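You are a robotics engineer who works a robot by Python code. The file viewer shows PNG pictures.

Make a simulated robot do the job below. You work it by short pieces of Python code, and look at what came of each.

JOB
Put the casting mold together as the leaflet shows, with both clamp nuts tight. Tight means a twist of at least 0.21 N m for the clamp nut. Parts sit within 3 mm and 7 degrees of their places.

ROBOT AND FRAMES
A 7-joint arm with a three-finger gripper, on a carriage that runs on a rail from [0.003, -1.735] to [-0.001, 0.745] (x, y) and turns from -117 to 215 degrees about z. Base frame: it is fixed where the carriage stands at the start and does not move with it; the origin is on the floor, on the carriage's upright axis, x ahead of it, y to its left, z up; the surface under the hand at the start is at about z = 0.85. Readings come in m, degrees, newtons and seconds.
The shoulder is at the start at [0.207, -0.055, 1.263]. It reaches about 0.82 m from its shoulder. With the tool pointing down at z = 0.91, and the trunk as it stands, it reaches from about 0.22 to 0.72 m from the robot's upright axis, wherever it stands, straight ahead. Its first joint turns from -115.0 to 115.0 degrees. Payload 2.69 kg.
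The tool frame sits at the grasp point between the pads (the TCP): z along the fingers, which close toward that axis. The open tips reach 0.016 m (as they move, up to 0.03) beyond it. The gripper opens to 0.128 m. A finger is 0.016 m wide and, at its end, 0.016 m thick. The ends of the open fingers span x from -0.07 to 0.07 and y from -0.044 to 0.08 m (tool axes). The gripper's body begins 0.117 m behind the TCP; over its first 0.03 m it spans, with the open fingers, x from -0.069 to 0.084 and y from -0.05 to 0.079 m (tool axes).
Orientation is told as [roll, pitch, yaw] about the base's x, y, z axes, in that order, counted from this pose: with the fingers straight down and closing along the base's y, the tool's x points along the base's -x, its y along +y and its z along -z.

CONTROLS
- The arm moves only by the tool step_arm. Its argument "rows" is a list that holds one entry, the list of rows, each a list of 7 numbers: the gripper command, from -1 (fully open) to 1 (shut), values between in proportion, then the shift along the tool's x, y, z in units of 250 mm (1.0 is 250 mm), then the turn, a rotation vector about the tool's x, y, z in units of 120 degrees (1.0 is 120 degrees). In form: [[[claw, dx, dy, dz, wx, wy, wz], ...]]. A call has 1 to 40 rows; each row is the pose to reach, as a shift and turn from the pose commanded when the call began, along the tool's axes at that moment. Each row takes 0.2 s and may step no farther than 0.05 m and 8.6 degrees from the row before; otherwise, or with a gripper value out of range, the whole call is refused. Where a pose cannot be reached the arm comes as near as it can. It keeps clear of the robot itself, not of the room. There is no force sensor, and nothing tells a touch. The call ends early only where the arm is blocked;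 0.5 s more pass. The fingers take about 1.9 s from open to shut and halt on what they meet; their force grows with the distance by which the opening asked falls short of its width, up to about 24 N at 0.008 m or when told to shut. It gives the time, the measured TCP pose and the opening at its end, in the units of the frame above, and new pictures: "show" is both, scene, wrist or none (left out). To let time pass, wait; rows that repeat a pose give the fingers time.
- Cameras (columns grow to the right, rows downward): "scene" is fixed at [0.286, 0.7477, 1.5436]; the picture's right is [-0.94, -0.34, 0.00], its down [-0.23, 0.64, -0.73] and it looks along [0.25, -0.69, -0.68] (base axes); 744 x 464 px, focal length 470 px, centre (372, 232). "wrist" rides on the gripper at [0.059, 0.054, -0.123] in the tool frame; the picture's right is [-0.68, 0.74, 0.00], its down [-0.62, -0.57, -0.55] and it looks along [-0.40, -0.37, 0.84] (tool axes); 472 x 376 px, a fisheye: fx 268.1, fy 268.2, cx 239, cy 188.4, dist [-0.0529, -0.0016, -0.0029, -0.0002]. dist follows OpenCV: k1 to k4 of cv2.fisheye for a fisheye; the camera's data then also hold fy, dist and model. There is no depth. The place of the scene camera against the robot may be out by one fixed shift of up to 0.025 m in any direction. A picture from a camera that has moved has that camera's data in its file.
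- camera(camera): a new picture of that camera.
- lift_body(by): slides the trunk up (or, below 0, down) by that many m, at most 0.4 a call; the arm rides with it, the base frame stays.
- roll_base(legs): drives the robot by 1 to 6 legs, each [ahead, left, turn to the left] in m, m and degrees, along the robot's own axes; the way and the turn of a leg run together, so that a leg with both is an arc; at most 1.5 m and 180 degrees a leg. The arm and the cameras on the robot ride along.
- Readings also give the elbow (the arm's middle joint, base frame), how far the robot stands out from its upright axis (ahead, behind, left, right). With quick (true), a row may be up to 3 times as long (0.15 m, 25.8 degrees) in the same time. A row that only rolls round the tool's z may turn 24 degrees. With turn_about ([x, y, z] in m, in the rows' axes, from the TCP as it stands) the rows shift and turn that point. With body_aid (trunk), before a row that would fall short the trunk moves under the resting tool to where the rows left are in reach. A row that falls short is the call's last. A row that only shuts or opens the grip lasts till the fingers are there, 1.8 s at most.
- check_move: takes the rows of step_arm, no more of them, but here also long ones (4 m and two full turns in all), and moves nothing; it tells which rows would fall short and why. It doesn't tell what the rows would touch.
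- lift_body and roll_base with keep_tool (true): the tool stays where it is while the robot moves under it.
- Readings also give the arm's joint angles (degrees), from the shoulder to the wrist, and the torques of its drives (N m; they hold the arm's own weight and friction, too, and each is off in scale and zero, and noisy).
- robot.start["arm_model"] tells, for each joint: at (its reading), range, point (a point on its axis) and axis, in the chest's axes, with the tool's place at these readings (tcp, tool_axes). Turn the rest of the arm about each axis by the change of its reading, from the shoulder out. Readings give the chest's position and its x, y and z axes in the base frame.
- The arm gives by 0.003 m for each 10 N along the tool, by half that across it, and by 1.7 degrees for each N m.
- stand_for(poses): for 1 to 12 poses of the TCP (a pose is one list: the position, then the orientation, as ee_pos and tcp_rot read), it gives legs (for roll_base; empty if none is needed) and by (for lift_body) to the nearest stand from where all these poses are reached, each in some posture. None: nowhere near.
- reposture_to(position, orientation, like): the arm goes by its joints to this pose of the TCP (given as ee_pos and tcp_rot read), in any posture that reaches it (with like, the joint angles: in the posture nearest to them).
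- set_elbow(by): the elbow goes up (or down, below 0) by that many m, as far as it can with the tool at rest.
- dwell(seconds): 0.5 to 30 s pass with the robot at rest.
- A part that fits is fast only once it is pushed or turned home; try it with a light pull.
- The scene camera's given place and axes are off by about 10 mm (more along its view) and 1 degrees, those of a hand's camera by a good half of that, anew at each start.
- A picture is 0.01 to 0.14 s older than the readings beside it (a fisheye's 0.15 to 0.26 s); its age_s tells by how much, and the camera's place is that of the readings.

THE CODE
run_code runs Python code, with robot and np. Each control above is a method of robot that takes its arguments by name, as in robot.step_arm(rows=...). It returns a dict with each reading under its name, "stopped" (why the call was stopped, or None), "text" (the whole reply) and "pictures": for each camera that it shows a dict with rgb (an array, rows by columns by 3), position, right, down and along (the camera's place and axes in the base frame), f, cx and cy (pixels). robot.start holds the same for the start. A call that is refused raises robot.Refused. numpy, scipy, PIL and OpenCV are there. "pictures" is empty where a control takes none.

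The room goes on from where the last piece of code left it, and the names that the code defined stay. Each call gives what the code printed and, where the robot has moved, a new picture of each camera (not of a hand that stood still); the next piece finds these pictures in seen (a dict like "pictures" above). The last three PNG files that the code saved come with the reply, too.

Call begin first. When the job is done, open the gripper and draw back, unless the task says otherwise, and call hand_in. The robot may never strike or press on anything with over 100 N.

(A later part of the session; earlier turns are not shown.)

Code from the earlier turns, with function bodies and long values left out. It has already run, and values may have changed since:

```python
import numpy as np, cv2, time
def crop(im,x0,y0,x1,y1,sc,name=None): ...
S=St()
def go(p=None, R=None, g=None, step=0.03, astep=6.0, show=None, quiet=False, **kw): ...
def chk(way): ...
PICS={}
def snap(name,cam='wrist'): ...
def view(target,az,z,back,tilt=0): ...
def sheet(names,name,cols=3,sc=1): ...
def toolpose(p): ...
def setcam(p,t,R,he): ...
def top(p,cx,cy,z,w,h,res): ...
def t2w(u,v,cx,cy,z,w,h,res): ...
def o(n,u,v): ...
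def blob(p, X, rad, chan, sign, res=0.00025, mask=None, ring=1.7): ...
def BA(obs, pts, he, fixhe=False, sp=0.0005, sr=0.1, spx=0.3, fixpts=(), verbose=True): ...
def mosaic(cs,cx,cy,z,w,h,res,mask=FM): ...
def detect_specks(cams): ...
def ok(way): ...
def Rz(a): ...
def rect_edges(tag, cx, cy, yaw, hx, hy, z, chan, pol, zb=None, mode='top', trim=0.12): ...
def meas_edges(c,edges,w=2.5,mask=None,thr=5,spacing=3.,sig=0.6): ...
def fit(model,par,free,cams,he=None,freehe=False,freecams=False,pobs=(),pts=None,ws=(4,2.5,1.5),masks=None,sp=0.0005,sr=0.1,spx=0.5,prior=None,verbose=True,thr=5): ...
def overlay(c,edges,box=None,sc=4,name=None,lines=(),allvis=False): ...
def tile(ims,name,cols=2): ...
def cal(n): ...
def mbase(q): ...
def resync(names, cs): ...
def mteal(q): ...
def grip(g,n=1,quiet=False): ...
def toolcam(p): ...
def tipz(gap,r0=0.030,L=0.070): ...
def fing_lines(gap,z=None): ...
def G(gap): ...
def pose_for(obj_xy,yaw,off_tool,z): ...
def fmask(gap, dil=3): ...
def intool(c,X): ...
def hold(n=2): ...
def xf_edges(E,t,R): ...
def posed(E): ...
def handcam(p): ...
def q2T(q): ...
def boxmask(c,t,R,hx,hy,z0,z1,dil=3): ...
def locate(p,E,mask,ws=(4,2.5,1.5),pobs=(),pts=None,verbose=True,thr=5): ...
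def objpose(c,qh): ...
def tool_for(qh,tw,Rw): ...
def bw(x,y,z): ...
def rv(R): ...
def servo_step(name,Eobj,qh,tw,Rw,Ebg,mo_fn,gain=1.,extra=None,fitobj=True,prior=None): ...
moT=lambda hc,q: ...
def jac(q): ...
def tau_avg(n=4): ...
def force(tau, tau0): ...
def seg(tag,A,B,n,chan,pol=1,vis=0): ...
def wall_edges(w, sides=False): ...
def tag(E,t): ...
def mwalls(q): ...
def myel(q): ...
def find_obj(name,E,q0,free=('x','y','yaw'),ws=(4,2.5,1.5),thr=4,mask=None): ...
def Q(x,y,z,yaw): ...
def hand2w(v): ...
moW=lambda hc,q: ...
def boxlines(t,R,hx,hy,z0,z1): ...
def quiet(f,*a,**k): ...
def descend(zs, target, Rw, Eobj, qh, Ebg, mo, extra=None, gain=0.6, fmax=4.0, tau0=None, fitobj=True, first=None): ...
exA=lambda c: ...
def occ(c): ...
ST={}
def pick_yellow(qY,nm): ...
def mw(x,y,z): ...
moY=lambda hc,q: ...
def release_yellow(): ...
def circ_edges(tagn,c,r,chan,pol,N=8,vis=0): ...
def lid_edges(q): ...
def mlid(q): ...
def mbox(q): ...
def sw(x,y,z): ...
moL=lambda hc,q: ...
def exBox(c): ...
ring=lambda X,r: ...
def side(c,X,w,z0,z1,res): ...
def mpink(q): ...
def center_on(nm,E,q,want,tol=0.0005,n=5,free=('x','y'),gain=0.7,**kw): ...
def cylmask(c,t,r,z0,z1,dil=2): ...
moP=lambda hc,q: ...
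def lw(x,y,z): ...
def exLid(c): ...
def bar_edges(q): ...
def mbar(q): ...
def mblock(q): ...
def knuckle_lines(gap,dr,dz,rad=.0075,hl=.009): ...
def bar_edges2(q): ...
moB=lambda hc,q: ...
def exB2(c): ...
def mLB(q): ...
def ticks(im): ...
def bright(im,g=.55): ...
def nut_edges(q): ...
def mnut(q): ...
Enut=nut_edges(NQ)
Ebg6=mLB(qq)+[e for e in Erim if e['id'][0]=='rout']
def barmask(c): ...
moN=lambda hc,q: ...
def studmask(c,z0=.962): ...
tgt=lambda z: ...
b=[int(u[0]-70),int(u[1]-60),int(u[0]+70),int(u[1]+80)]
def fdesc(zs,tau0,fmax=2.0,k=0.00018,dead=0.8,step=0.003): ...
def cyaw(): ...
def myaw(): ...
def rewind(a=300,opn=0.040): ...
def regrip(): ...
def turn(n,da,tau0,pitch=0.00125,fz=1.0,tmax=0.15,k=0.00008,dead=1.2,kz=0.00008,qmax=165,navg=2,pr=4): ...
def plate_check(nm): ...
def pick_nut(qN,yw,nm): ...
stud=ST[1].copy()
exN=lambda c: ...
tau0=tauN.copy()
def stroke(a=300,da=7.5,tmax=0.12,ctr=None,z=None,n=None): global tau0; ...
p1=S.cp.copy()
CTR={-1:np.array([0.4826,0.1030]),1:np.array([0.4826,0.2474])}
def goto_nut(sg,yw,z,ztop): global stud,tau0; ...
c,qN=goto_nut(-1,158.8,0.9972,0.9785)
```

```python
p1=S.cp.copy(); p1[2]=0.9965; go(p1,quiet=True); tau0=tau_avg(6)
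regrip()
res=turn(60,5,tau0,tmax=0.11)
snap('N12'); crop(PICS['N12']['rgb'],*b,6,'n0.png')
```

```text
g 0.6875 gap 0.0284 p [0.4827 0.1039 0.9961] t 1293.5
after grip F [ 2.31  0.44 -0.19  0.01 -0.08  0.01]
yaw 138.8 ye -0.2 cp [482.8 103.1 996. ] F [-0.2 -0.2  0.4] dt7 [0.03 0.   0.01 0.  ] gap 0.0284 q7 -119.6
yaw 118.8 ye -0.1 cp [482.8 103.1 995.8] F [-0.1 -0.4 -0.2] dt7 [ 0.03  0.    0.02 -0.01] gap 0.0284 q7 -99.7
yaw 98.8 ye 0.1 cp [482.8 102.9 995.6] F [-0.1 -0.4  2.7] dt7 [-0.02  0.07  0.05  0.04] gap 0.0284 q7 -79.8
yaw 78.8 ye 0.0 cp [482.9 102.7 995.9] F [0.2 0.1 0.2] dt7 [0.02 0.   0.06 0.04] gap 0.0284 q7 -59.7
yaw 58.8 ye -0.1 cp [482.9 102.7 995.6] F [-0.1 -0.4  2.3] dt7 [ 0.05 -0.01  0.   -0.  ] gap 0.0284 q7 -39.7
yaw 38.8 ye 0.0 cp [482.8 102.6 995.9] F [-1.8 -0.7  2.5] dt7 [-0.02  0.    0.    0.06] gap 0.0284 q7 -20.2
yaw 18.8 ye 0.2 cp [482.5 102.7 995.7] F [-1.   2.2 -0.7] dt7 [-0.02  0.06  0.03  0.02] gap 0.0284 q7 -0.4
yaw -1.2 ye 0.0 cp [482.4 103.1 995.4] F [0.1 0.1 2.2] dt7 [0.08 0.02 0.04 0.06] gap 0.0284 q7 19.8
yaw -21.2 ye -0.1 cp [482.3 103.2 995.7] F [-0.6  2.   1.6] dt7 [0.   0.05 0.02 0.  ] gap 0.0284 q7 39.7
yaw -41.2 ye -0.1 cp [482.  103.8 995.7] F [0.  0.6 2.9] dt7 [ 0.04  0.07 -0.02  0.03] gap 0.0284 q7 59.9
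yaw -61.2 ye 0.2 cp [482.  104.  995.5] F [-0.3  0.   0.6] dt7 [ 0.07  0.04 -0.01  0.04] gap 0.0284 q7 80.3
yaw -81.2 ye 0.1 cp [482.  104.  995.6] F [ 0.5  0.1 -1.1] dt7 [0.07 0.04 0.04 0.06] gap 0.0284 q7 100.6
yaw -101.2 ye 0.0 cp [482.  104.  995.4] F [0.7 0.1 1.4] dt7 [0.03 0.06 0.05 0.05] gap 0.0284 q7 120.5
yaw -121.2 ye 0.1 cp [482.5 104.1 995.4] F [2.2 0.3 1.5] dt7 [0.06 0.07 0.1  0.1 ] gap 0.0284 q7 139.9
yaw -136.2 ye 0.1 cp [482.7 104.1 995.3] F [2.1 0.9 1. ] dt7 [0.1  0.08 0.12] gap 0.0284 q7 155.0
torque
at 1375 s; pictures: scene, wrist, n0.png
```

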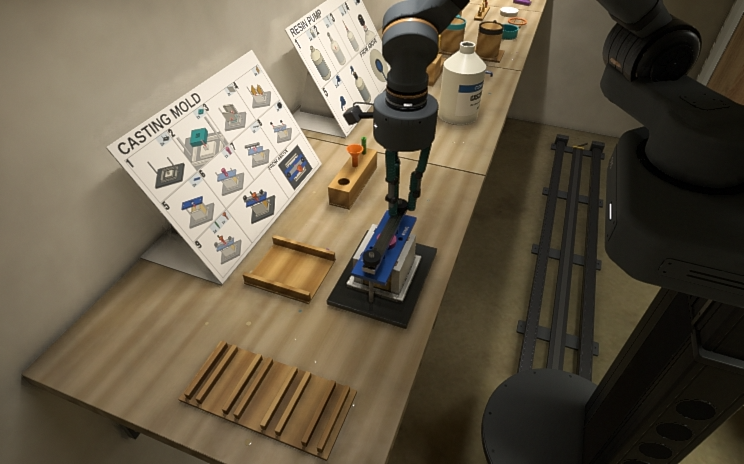

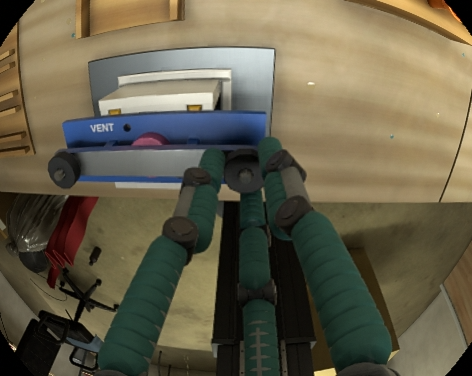

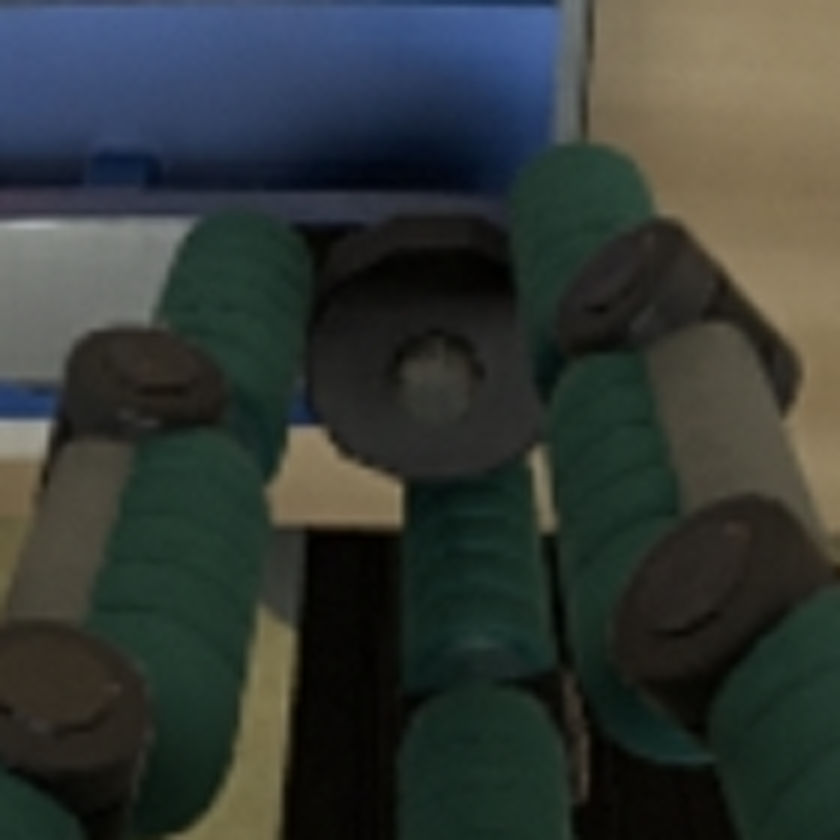

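```python
def release_nut(sg):
    global tau0
    t1=tau_avg(8)
    grip(G(0.032),quiet=True); grip(G(0.046),quiet=True); t2=tau_avg(8)
    NY[sg]=cyaw(); print('held t7 %.3f free t7 %.3f diff %.3f'%(t1[6],t2[6],t1[6]-t2[6]),'yaw',NY[sg])
NY={1:-121.2}
release_nut(-1)
c,qN=goto_nut(1,178.8,0.9960,0.9775)
regrip()
res=turn(58,5,tau0,tmax=0.19,pitch=0.001,pr=3)
snap('M7'); crop(PICS['M7']['rgb'],*b,6,'n0.png')
```

```text
held t7 -0.039 free t7 -0.114 diff 0.075 yaw -136.20000000000408
t1394.7 p [0.4828, 0.2479, 1.0499] rot [0.0, 0.0, 178.9] gap 0.0458 err [ 0.2  0.5 -0.1] [-0.  -0.   0.1] q [23.5, -68.2, 33.0, 94.7, -16.4, 61.2, -150.8]
edges 18 med px 0.12 x=482.17(0.14) y=247.08(0.14)
GN in hand [  0.9  -0.8 -43.7] rel yaw [0. 0. 0.]
edges 16 med px 0.32 x=482.43(0.14) y=247.40(0.15)
GN in hand [  0.2   0.2 -17.7] rel yaw [0.  0.  0.1]
tau0 [  0.06  -0.96 -14.23  -4.88   0.06   0.02  -0.11]
g 0.6875 gap 0.0283 p [0.4826 0.2466 0.9956] t 1401.7
after grip F [-0.06  0.02 -0.08 -0.02  0.02 -0.01]
yaw 163.8 ye 0.1 cp [482.6 247.4 995.7] F [ 0.8 -2.2 -0.1] dt7 [0.11 0.04 0.12] gap 0.0283 q7 -132.2
yaw 148.8 ye 0.2 cp [482.4 247.5 995.4] F [-2.2  1.2  2.9] dt7 [0.07 0.1  0.11] gap 0.0283 q7 -117.5
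yaw 133.8 ye -0.0 cp [481.9 247.9 995.5] F [-2.2  1.3  2.8] dt7 [0.11 0.09 0.11] gap 0.0283 q7 -102.5
yaw 118.8 ye 0.2 cp [481.5 248.1 995.7] F [-0.6  2.4  1.8] dt7 [0.11 0.13 0.12] gap 0.0283 q7 -87.4
yaw 103.8 ye 0.2 cp [481.3 248.8 995.7] F [0.4 0.9 2.7] dt7 [0.14 0.09 0.12] gap 0.0283 q7 -72.4
yaw 88.8 ye -0.1 cp [481.4 248.6 995.8] F [ 1.5 -2.3 -0.4] dt7 [0.12 0.14 0.15] gap 0.0283 q7 -56.9
yaw 73.8 ye 0.1 cp [481.7 248.2 995.7] F [ 1.  -0.8  2.6] dt7 [0.13 0.13 0.17] gap 0.0283 q7 -41.5
yaw 58.8 ye -0.0 cp [482.  248.2 995.6] F [ 0.6 -0.1  2.2] dt7 [0.15 0.19 0.14] gap 0.0283 q7 -27.2
yaw 48.8 ye 0.2 cp [482.  248.2 995.7] F [ 0.6 -0.2 -0.9] dt7 [0.17 0.22] gap 0.0283 q7 -17.1
torque
at 1457 s; pictures: scene, wrist, n0.png
```

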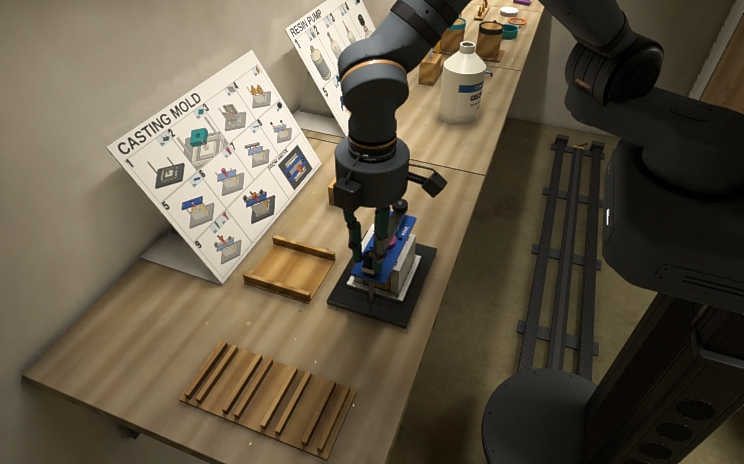

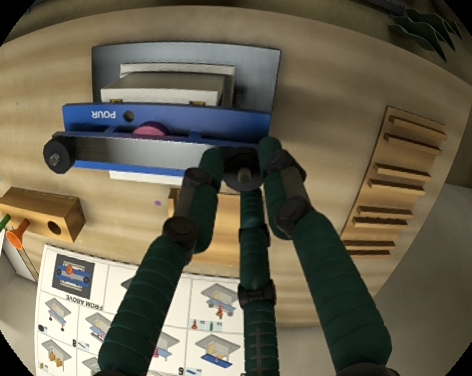

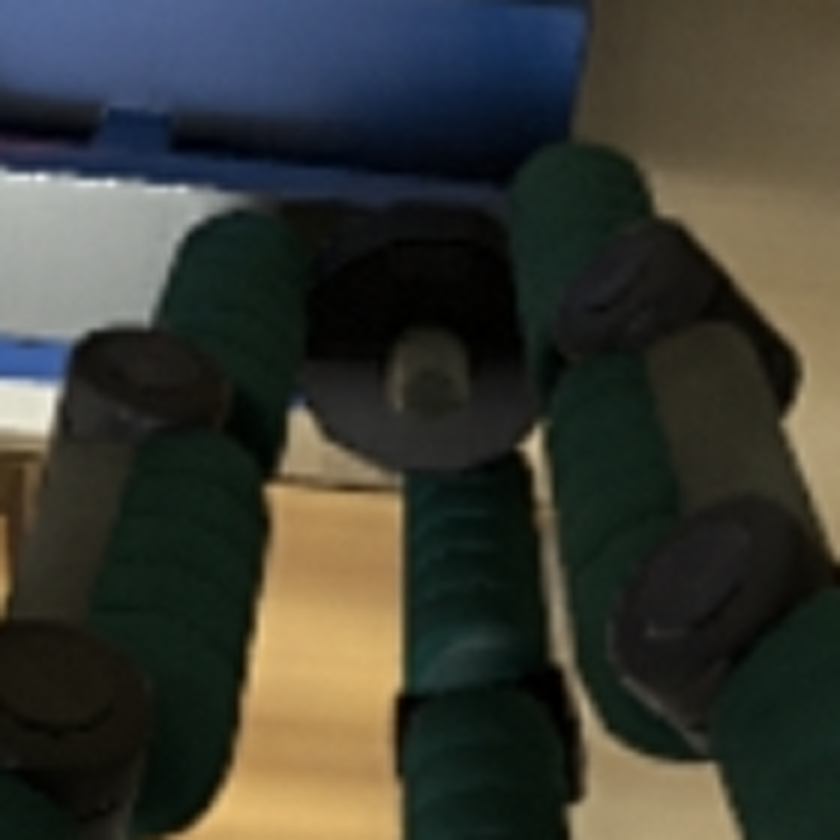

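```python
c2=plate_check('M8')
release_nut(1)
c,qN=goto_nut(-1,163.8,0.9958,0.9770)
regrip()
res=turn(60,5,tau0,tmax=0.28,pitch=0.0008,pr=3)
c2=plate_check('N13'); overlay(c2,Ebg6,None,3,'n0.png')
```

```text
edges 72 med px 0.28 
pose rms [0.73 1.07 0.3  0.   0.09 0.01]
tool by picture [482.5 247.7 995.2] yaw diff [ 0.05 -0.07  0.  ]
held t7 0.013 free t7 -0.104 diff 0.116 yaw 48.80000000000236
t1471.1 p [0.4819, 0.1019, 1.0499] rot [0.0, 0.2, 164.0] gap 0.0464 err [-0.7 -1.1 -0.1] [-0.1 -0.2  0.2] q [40.3, -69.7, 25.4, 109.1, -14.2, 52.9, -148.5]
edges 24 med px 0.18 x=482.32(0.12) y=103.40(0.13)
GN in hand [  0.4  -1.2 -41.8] rel yaw [-0.  -0.2  0.1]
edges 21 med px 0.36 x=481.65(0.15) y=104.45(0.12)
GN in hand [  0.5  -1.1 -18.9] rel yaw [-0.1 -0.2  0.1]
tau0 [ -0.05  -0.96 -13.02  -4.39   0.05   0.    -0.1 ]
g 0.6875 gap 0.0278 p [0.4824 0.1026 0.9961] t 1478.4
after grip F [-0.06  0.09 -0.1   0.09  0.    0.04]
yaw 148.8 ye 0.2 cp [482.4 102.9 995.6] F [-0.  -0.2  2.2] dt7 [0.1  0.11 0.19] gap 0.0278 q7 -129.6
yaw 133.8 ye -0.1 cp [482.4 102.9 996. ] F [0.1 0.2 2.7] dt7 [0.18 0.17 0.15] gap 0.0278 q7 -114.7
yaw 118.8 ye 0.1 cp [482.3 103.1 996.1] F [0.2 0.7 0.2] dt7 [0.14 0.2  0.14] gap 0.0278 q7 -99.8
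yaw 103.8 ye 0.1 cp [482.3 103.3 995.8] F [0.1 0.1 0.3] dt7 [0.14 0.16 0.19] gap 0.0278 q7 -84.8
yaw 88.8 ye 0.7 cp [482.3 103.3 995.7] F [0.7 0.  2.1] dt7 [0.18 0.19 0.34] gap 0.028 q7 -70.2
torque
edges 53 med px 0.4 
pose rms [0.42 1.5  0.45 0.09 0.15 0.06]
tool by picture [482.1 105.4 993.9] yaw diff [-0.05 -0.16  0.04]
at 1511 s; pictures: scene, wrist, n0.png
```

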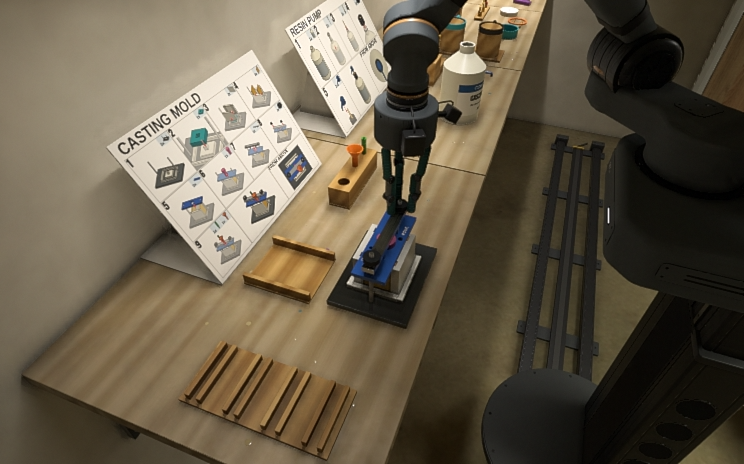

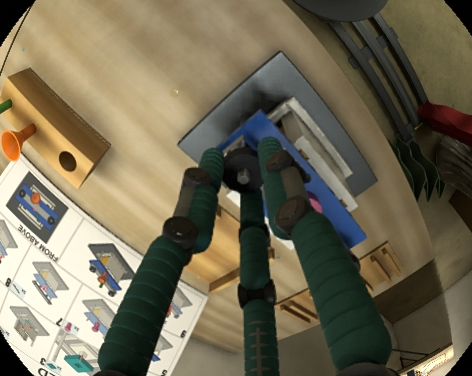

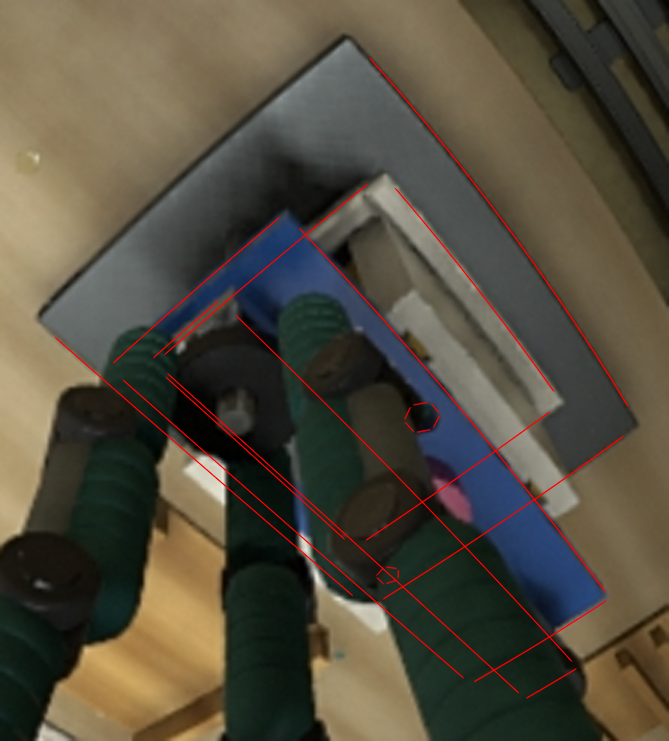

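```python
t=tau_avg(10); print('hold dt7 %.3f'%(t[6]-tau0[6]),'ye',round(myaw()-cyaw(),2),S.gap)
def nudge(n,da=1.5,tgtq=0.38):
    for i in range(n):
        go(None,Rz(-da)@S.cR,quiet=True); t=tau_avg(8); F=force(t,tau0)
        print('yaw %.1f'%cyaw(),'dt7 %.3f'%(t[6]-tau0[6]),'ye %.2f'%((myaw()-cyaw()+180)%360-180),'gap',S.gap,'F',F[:3].round(1))
        if t[6]-tau0[6]>tgtq: break
nudge(2)
c2=plate_check('N14'); tile([crop(PICS[n]['rgb'],*b,5) for n in ('N13','N14')],'n0.png')
```

```text
hold dt7 0.293 ye 0.6 0.028
yaw 87.3 dt7 0.444 ye 0.90 gap 0.0285 F [1.9 2.4 2.7]
edges 54 med px 0.37 
pose rms [0.5  1.64 0.74 0.11 0.15 0.1 ]
tool by picture [482.2 105.3 994.1] yaw diff [-0.08 -0.18  0.04]
at 1517 s; pictures: scene, wrist, n0.png
```

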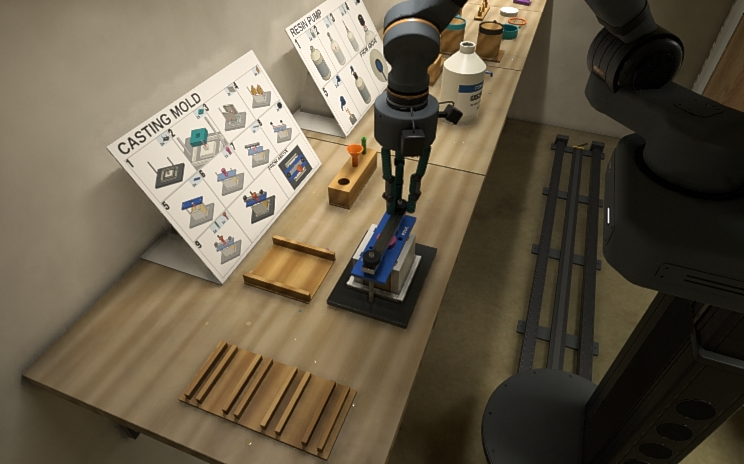

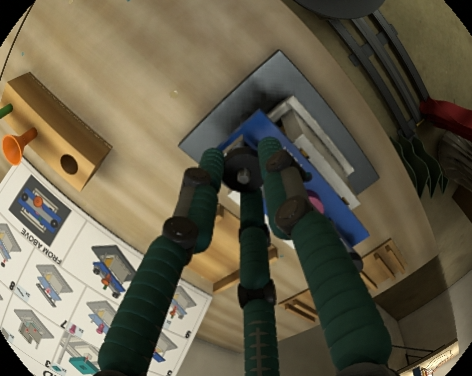

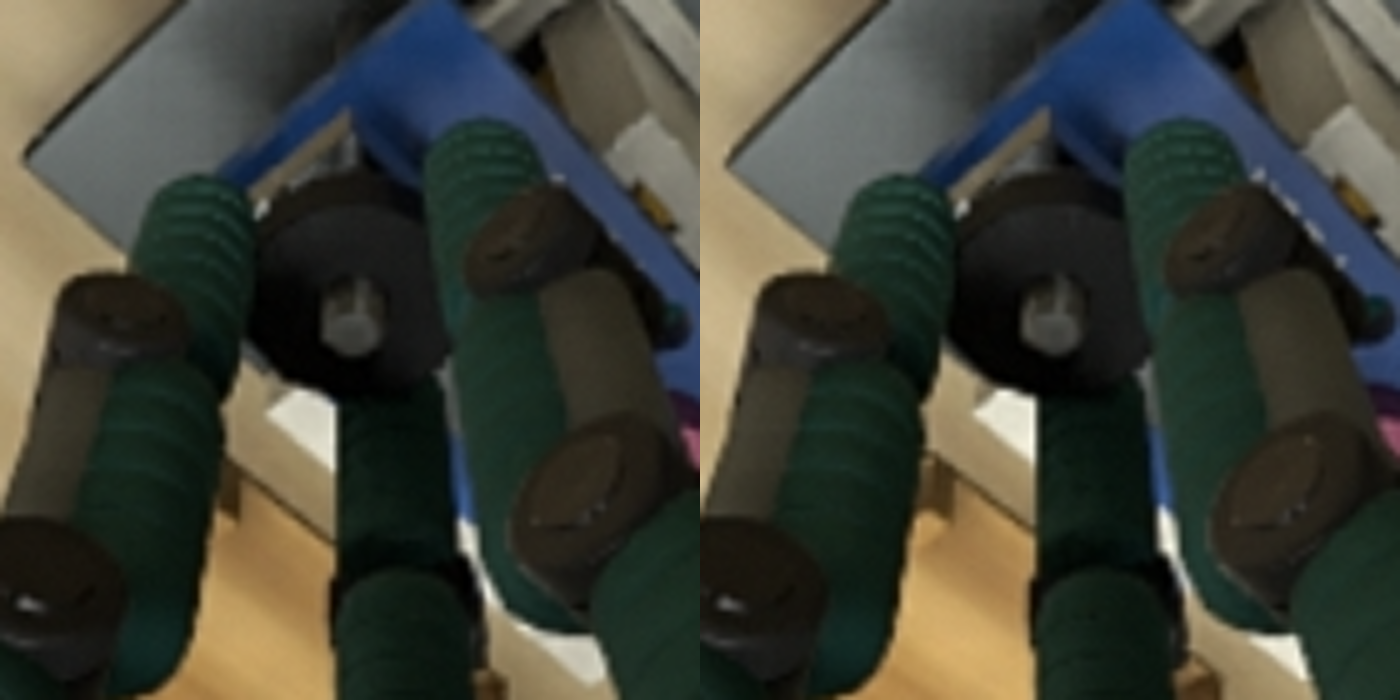

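```python
go(None,Rz(1.5)@S.cR,quiet=True)
release_nut(-1)
p1=S.cp.copy(); p1[:2]=[0.4826,0.1032]; p1[2]=0.9985; go(p1,quiet=True)
go(None,Rz(33)@S.cR,astep=8); hold(2); tau0=tau_avg(8)
regrip()
nudge(8,da=1.5,tgtq=0.33)
c2=plate_check('N15'); crop(PICS['N15']['rgb'],*b,5,'n0.png')
```

```text
held t7 -0.128 free t7 -0.102 diff -0.025 yaw 88.80000000000067
t1525.2 p [0.4838, 0.1028, 0.9982] rot [-0.1, 0.0, 121.8] gap 0.0452 err [ 1.2 -0.4 -0.3] [ 0.1 -0.1 -0. ] q [43.8, -73.6, 33.6, 109.3, -11.2, 43.1, -103.2]
g 0.6875 gap 0.0284 p [0.4835 0.1037 0.9972] t 1530.1
after grip F [ 1.25  2.52 -0.23 -0.06 -0.1  -0.05]
yaw 120.3 dt7 0.400 ye 0.70 gap 0.0284 F [ 1.3  3.  -2.8]
edges 36 med px 0.3 
pose rms [0.55 0.45 0.25 0.1  0.06 0.07]
tool by picture [482.9 103.9 996.8] yaw diff [ 0.07 -0.06  0.02]
at 1534 s; pictures: scene, wrist, n0.png
```

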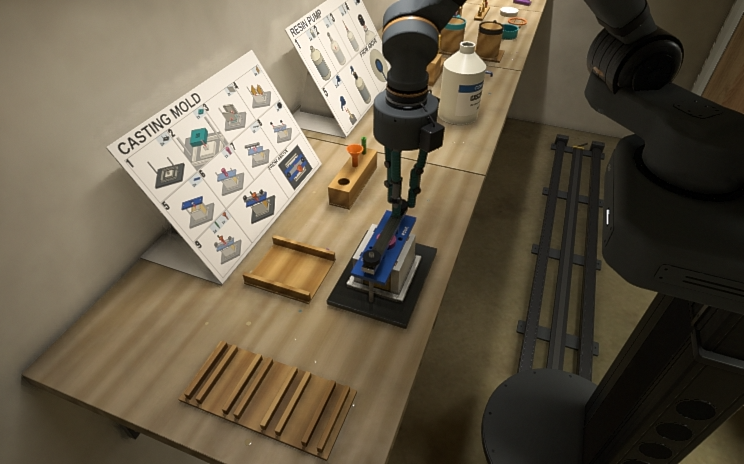

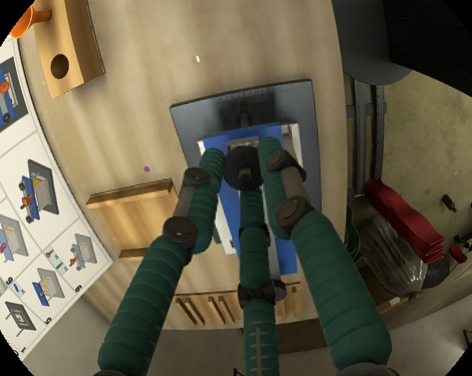

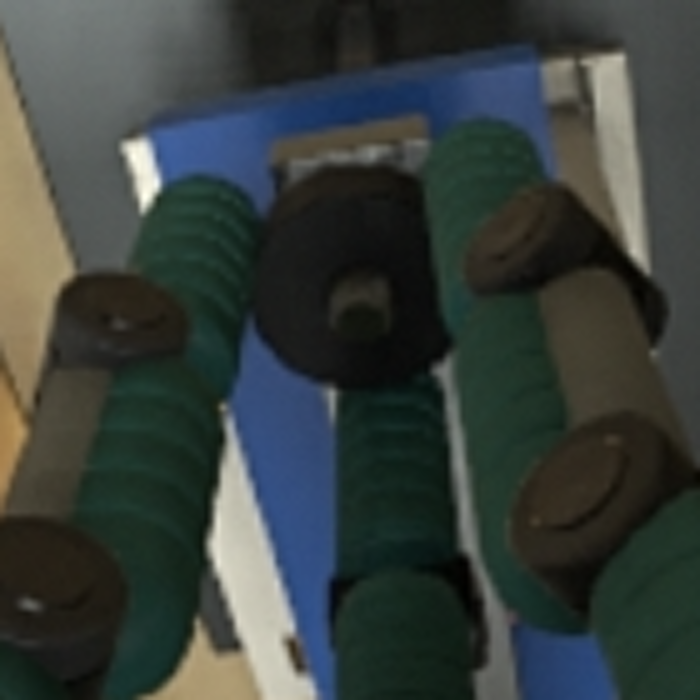

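```python
release_nut(-1)
c,qN=goto_nut(1,168.8,0.9975,0.9768)
regrip()
res=turn(60,2.5,tau0,tmax=0.30,pitch=0.0008,pr=4)
c2=plate_check('M9'); crop(PICS['M9']['rgb'],*b,5,'n0.png')
```

```text
held t7 0.161 free t7 -0.106 diff 0.268 yaw 120.30000000000112
t1545.9 p [0.4823, 0.2478, 1.0484] rot [-0.2, -0.2, 169.0] gap 0.0456 err [-0.3  0.4 -1.6] [0.2 0.2 0.2] q [23.0, -67.6, 32.7, 95.4, -16.1, 60.6, -140.9]
edges 17 med px 0.21 x=482.00(0.14) y=247.75(0.17)
GN in hand [  0.4   0.6 -41.7] rel yaw [0.2 0.1 0.2]
edges 14 med px 0.15 x=482.44(0.13) y=248.50(0.16)
GN in hand [  1.1  -2.1 -20. ] rel yaw [0.1 0.1 0.2]
Traceback (most recent call last):
  File "code114", line 2, in <module>
    c,qN=goto_nut(1,168.8,0.9975,0.9768)
         ~~~~~~~~^^^^^^^^^^^^^^^^^^^^^^^
  File "code108", line 17, in goto_nut
    assert np.abs(th[:2]).max()<0.002
           ^^^^^^^^^^^^^^^^^^^^^^^^^^
AssertionError
at 1549 s; pictures: scene, wrist
```

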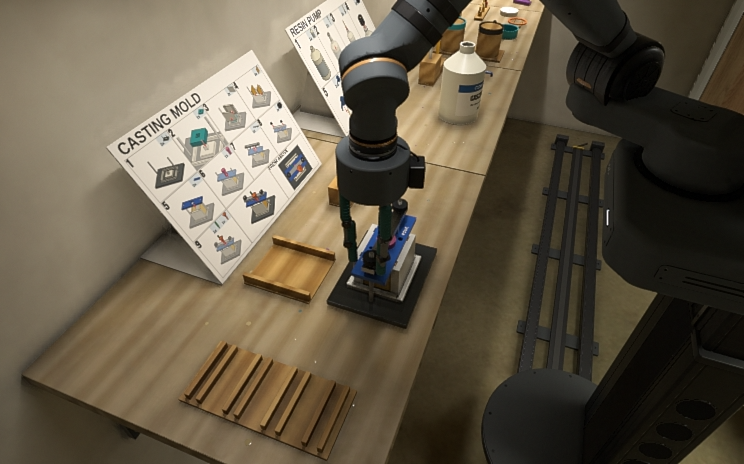

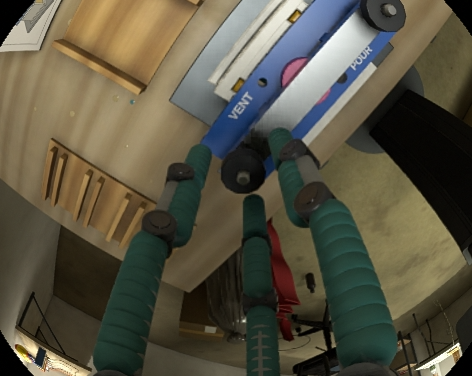

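```python
print(S.p,S.cp)
qN=Q(stud[0],stud[1],0.9768,168.8)
c,qN,th=center_on('M10',Enut,qN,np.array([.0003,.0003,0]),tol=0.0008,n=4,free=('x','y'),gain=0.5)
print(S.p,S.cp)
overlay(c,posed(Enut)(qN),b,6,'n0.png')
```

```text
[0.4827 0.246  0.9967] [0.4826 0.2474 0.9975]
edges 14 med px 0.16 x=482.43(0.13) y=248.51(0.16)
M10 in hand [  1.1  -2.1 -20. ] rel yaw [0.1 0.1 0.2]
edges 15 med px 0.21 x=482.27(0.13) y=247.77(0.16)
M10 in hand [  0.7   0.8 -18.8] rel yaw [0.1 0.1 0.2]
[0.483  0.2481 0.9962] [0.48242438 0.24867842 0.9975    ]
at 1550 s; pictures: scene, wrist, n0.png
```

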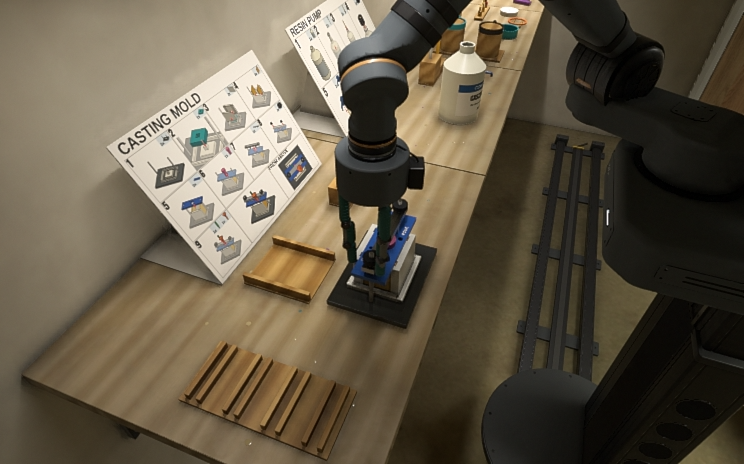

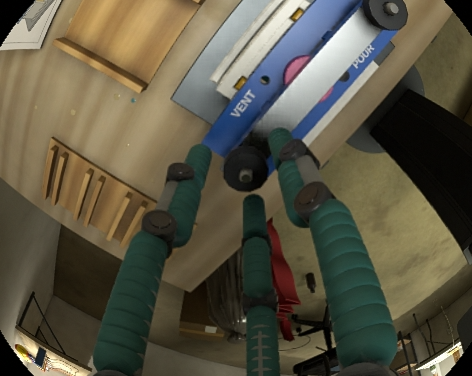

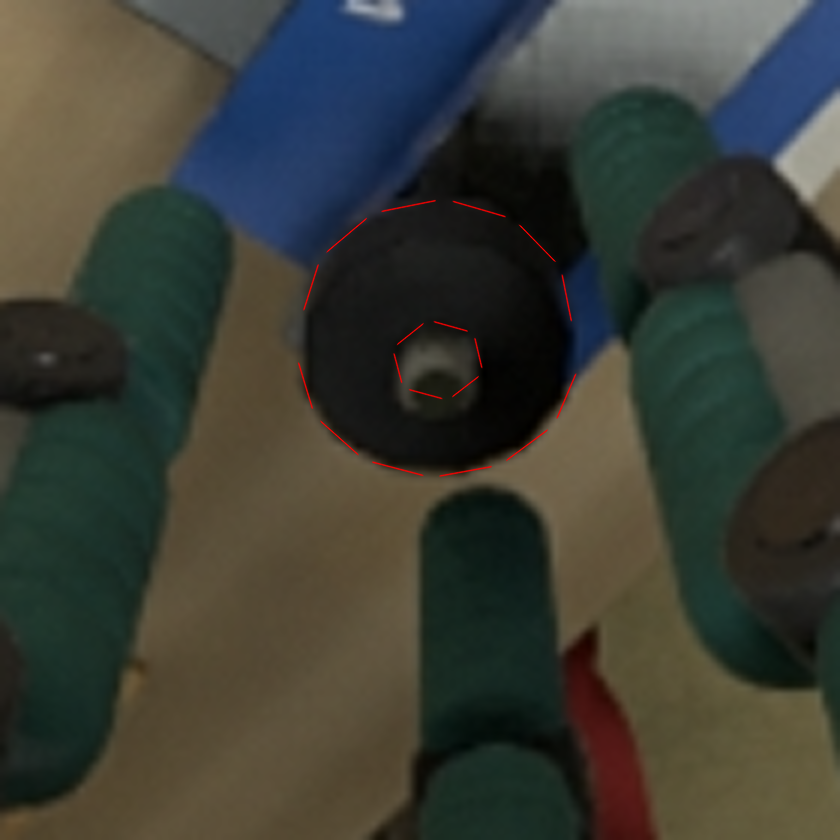

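```python
go([0.4825,0.2479,0.9975],quiet=True); tau0=tau_avg(8)
regrip()
res=turn(60,2.5,tau0,tmax=0.30,pitch=0.0008,pr=4)
c2=plate_check('M11'); crop(PICS['M11']['rgb'],*b,5,'n0.png')
```

```text
g 0.6875 gap 0.0285 p [0.4839 0.2471 0.9956] t 1555.2
after grip F [ 0.35  1.34 -0.27  0.    0.04  0.04]
yaw 158.8 ye -0.0 cp [482.8 248.  997.1] F [-0.2 -0.7  0.3] dt7 [0.2  0.14 0.2  0.18] gap 0.0283 q7 -127.1
yaw 148.8 ye 0.2 cp [482.2 247.6 996.8] F [-0.4 -0.2 -0.5] dt7 [0.16 0.17 0.2  0.23] gap 0.0283 q7 -117.2
yaw 138.8 ye 0.3 cp [482.3 247.1 996.8] F [-0.1 -0.4  0.7] dt7 [0.18 0.19 0.18 0.18] gap 0.0285 q7 -107.2
yaw 128.8 ye 0.2 cp [482.1 247.1 996.7] F [0.9 0.1 3.1] dt7 [0.24 0.22 0.27 0.27] gap 0.0283 q7 -97.0
yaw 118.8 ye 0.2 cp [482.3 247.3 996.8] F [0.  2.4 3.3] dt7 [0.29 0.25 0.25 0.25] gap 0.0283 q7 -87.3
yaw 108.8 ye 0.3 cp [482.3 247.8 996.8] F [ 0.6 -0.2  1.6] dt7 [0.29 0.23 0.22 0.2 ] gap 0.0283 q7 -77.0
yaw 98.8 ye 0.6 cp [482.8 247.9 996.9] F [ 1.3 -0.2 -0.4] dt7 [0.21 0.29 0.25 0.3 ] gap 0.0287 q7 -67.6
torque
edges 58 med px 0.26 
pose rms [0.93 0.67 0.4  0.03 0.09 0.03]
tool by picture [483.  247.6 995.5] yaw diff [-0.05  0.16  0.03]
at 1617 s; pictures: scene, wrist, n0.png
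```

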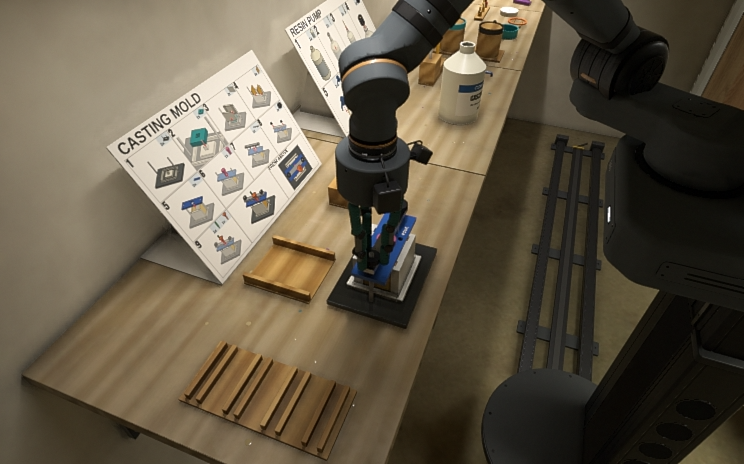

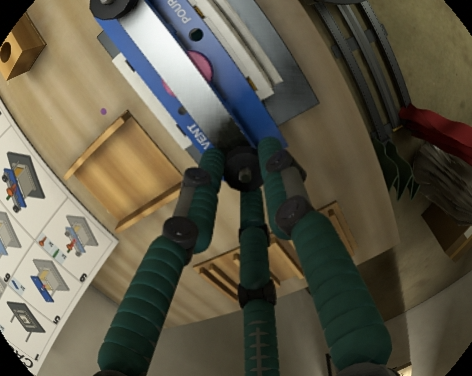

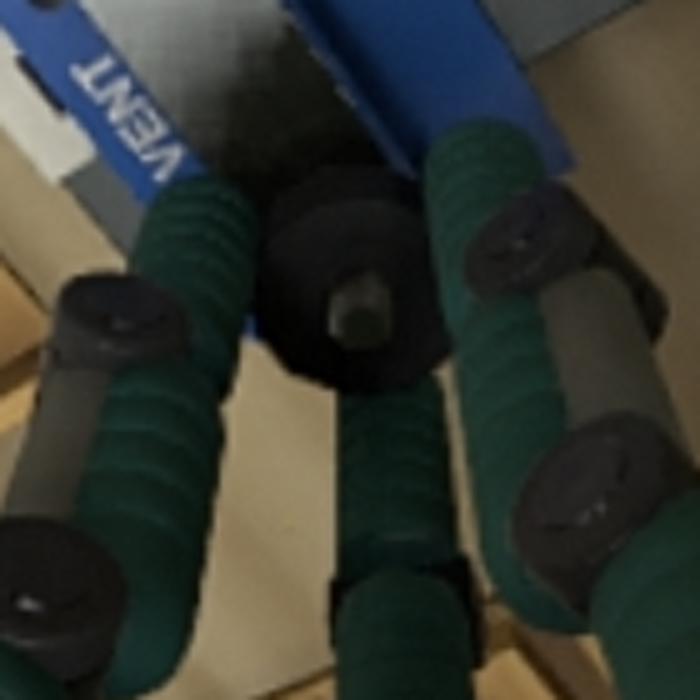

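```python
t=tau_avg(8); print('hold dt7 %.3f'%(t[6]-tau0[6]))
nudge(10,da=1.5,tgtq=0.37)
snap('M12'); tile([crop(PICS[n]['rgb'],212,140,276,200,9) for n in ('M10','M11','M12')],'n0.png',3)
```

```text
hold dt7 0.255
yaw 97.3 dt7 0.452 ye 0.80 gap 0.0287 F [ 0.9 -0.7 -0.4]
at 1623 s; pictures: scene, wrist, n0.png
```

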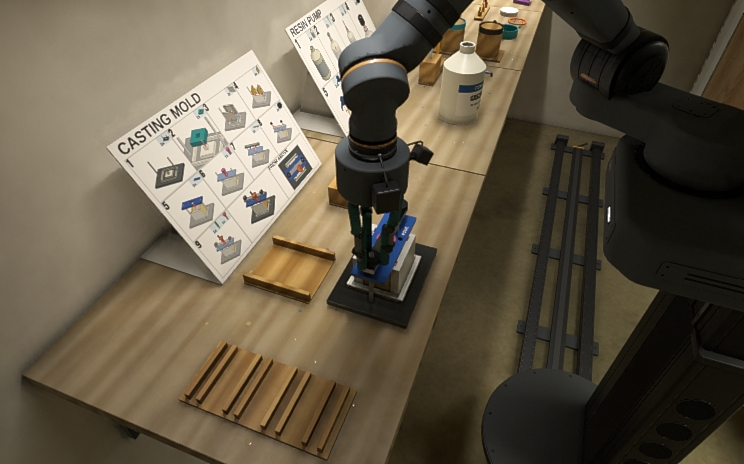

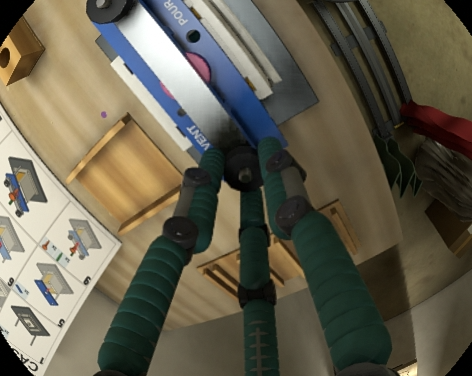

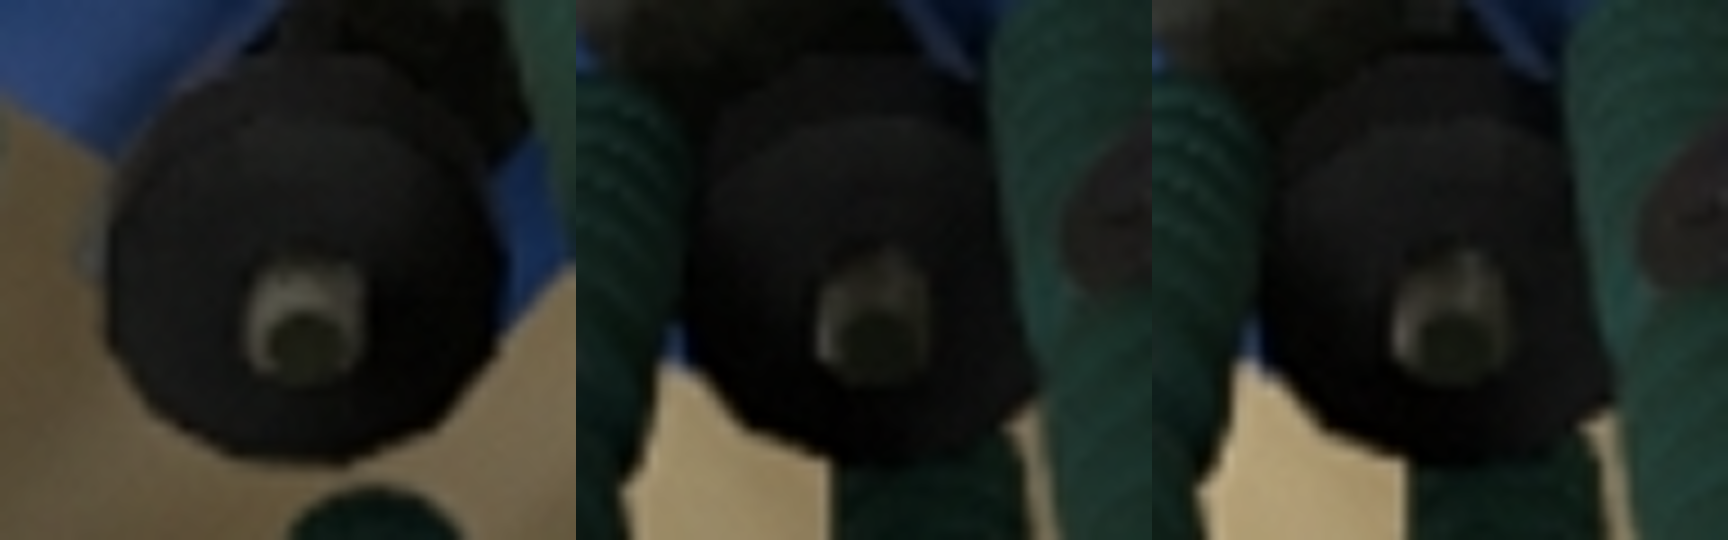

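```python
t=tau_avg(8); print('hold dt7 %.3f'%(t[6]-tau0[6]))
nudge(8,da=1.5,tgtq=0.55)
c2=plate_check('M13'); tile([bright(crop(PICS[n]['rgb'],212,140,276,200,9)) for n in ('M11','M12','M13')],'n0.png',3)
```

```text
hold dt7 0.396
yaw 95.8 dt7 0.361 ye 0.60 gap 0.0287 F [ 1.3 -2.5 -0.8]
yaw 94.3 dt7 0.362 ye 0.70 gap 0.0287 F [ 1.3 -2.9 -0.4]
yaw 92.8 dt7 0.397 ye 0.70 gap 0.0287 F [ 1.4 -2.5 -0.3]
yaw 91.3 dt7 0.386 ye 0.80 gap 0.0287 F [ 0.4 -0.6 -0.6]
yaw 89.8 dt7 0.278 ye 0.60 gap 0.0284 F [ 1.  -2.7 -0.2]
yaw 88.3 dt7 0.350 ye 0.40 gap 0.0284 F [ 1.1 -2.6 -0.2]
yaw 86.8 dt7 0.341 ye 0.40 gap 0.0284 F [ 1.2 -2.6 -0.5]
yaw 85.3 dt7 0.315 ye 0.50 gap 0.0284 F [-0.  -3.5 -0.5]
edges 84 med px 0.43 
pose rms [0.79 0.58 1.23 0.13 0.19 0.03]
tool by picture [481.8 246.9 996.9] yaw diff [-0.06 -0.18  0.01]
at 1648 s; pictures: scene, wrist, n0.png
```

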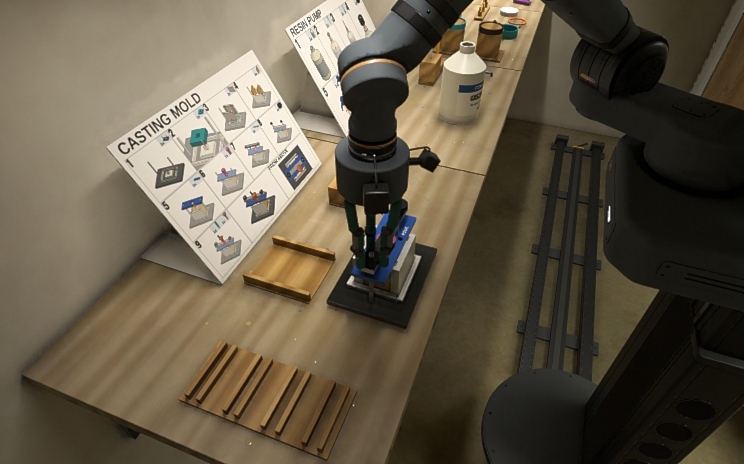

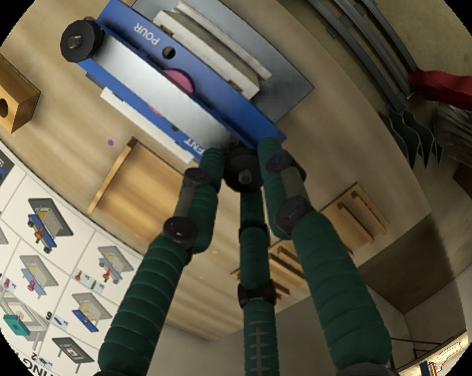

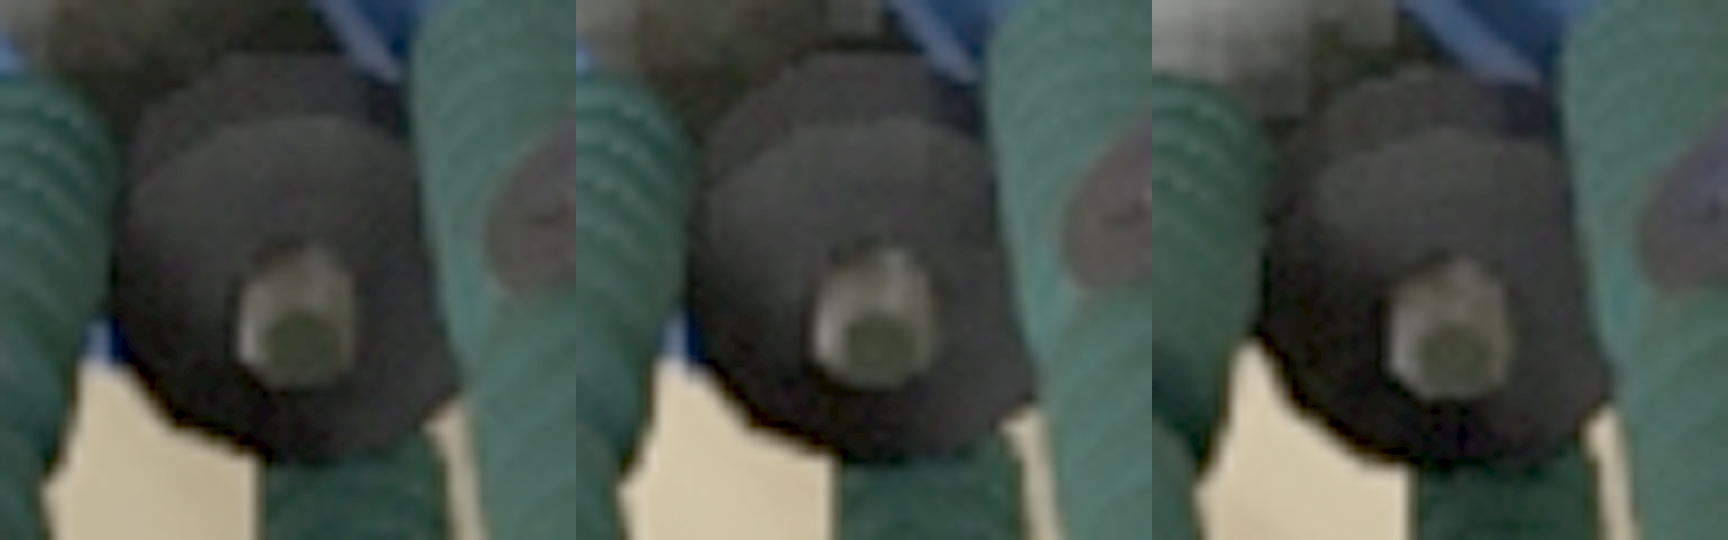

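```python
release_nut(1)
CTR[-1]=np.array([0.4827,0.1034])
try:
    c,qN=goto_nut(-1,151.8,0.9968,0.9770)
except AssertionError:
    c,qN,th=center_on('N16',Enut,Q(stud[0],stud[1],0.977,151.8),np.array([.0003,.0003,0]),tol=0.0009,n=3,free=('x','y'),gain=0.4); tau0=tau_avg(8)
regrip(); snap('N17')
nudge(10,da=1.5,tgtq=0.6)
c2=plate_check('N18'); tile([bright(crop(PICS[n]['rgb'],212,140,276,200,9)) for n in ('N17','N18')],'n0.png',2)
```

```text
held t7 0.128 free t7 -0.099 diff 0.226 yaw 85.2999999999995
t1660.0 p [0.4822, 0.1035, 1.0494] rot [0.0, -0.1, 152.1] gap 0.0464 err [-0.5  0.1 -0.6] [0.  0.1 0.3] q [42.9, -72.4, 27.0, 106.6, -14.2, 54.2, -137.1]
edges 22 med px 0.21 x=483.00(0.14) y=104.46(0.13)
GN in hand [  0.6  -0.3 -43. ] rel yaw [0.  0.1 0. ]
edges 16 med px 0.15 x=483.02(0.13) y=104.07(0.16)
GN in hand [  1.3  -0.5 -19.5] rel yaw [0.  0.1 0.1]
tau0 [  0.    -0.91 -12.99  -4.42   0.06   0.04  -0.11]
g 0.6875 gap 0.0282 p [0.4838 0.1024 0.996 ] t 1666.8
after grip F [ 0.32 -0.1  -0.21  0.05  0.01  0.11]
yaw 150.3 dt7 0.335 ye 0.70 gap 0.0282 F [ 0.2 -0.3 -0.2]
yaw 148.8 dt7 0.343 ye 0.70 gap 0.0282 F [-0.1 -0.5  0. ]
yaw 147.3 dt7 0.330 ye 0.40 gap 0.0282 F [-0.6 -0.4  0.1]
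yaw 145.8 dt7 0.315 ye 0.30 gap 0.0282 F [-0.5 -0.4  0.1]
yaw 144.3 dt7 0.277 ye 0.30 gap 0.0282 F [-2.8 -1.   0.2]
yaw 142.8 dt7 0.250 ye 0.60 gap 0.0272 F [-2.9 -1.   0.2]
yaw 141.3 dt7 0.258 ye 0.40 gap 0.0283 F [-0.4 -0.5  0.1]
yaw 139.8 dt7 0.316 ye 0.30 gap 0.0283 F [-2.7 -0.9  0.1]
yaw 138.3 dt7 0.316 ye 0.60 gap 0.0283 F [-2.7 -0.8  0.1]
yaw 136.8 dt7 0.338 ye 0.70 gap 0.0285 F [-2.8 -0.9  0.3]
edges 33 med px 0.2 
pose rms [0.03 0.41 0.58 0.01 0.04 0.06]
tool by picture [482.2 103.3 995.6] yaw diff [0.03 0.03 0.02]
at 1696 s; pictures: scene, wrist, n0.png
```

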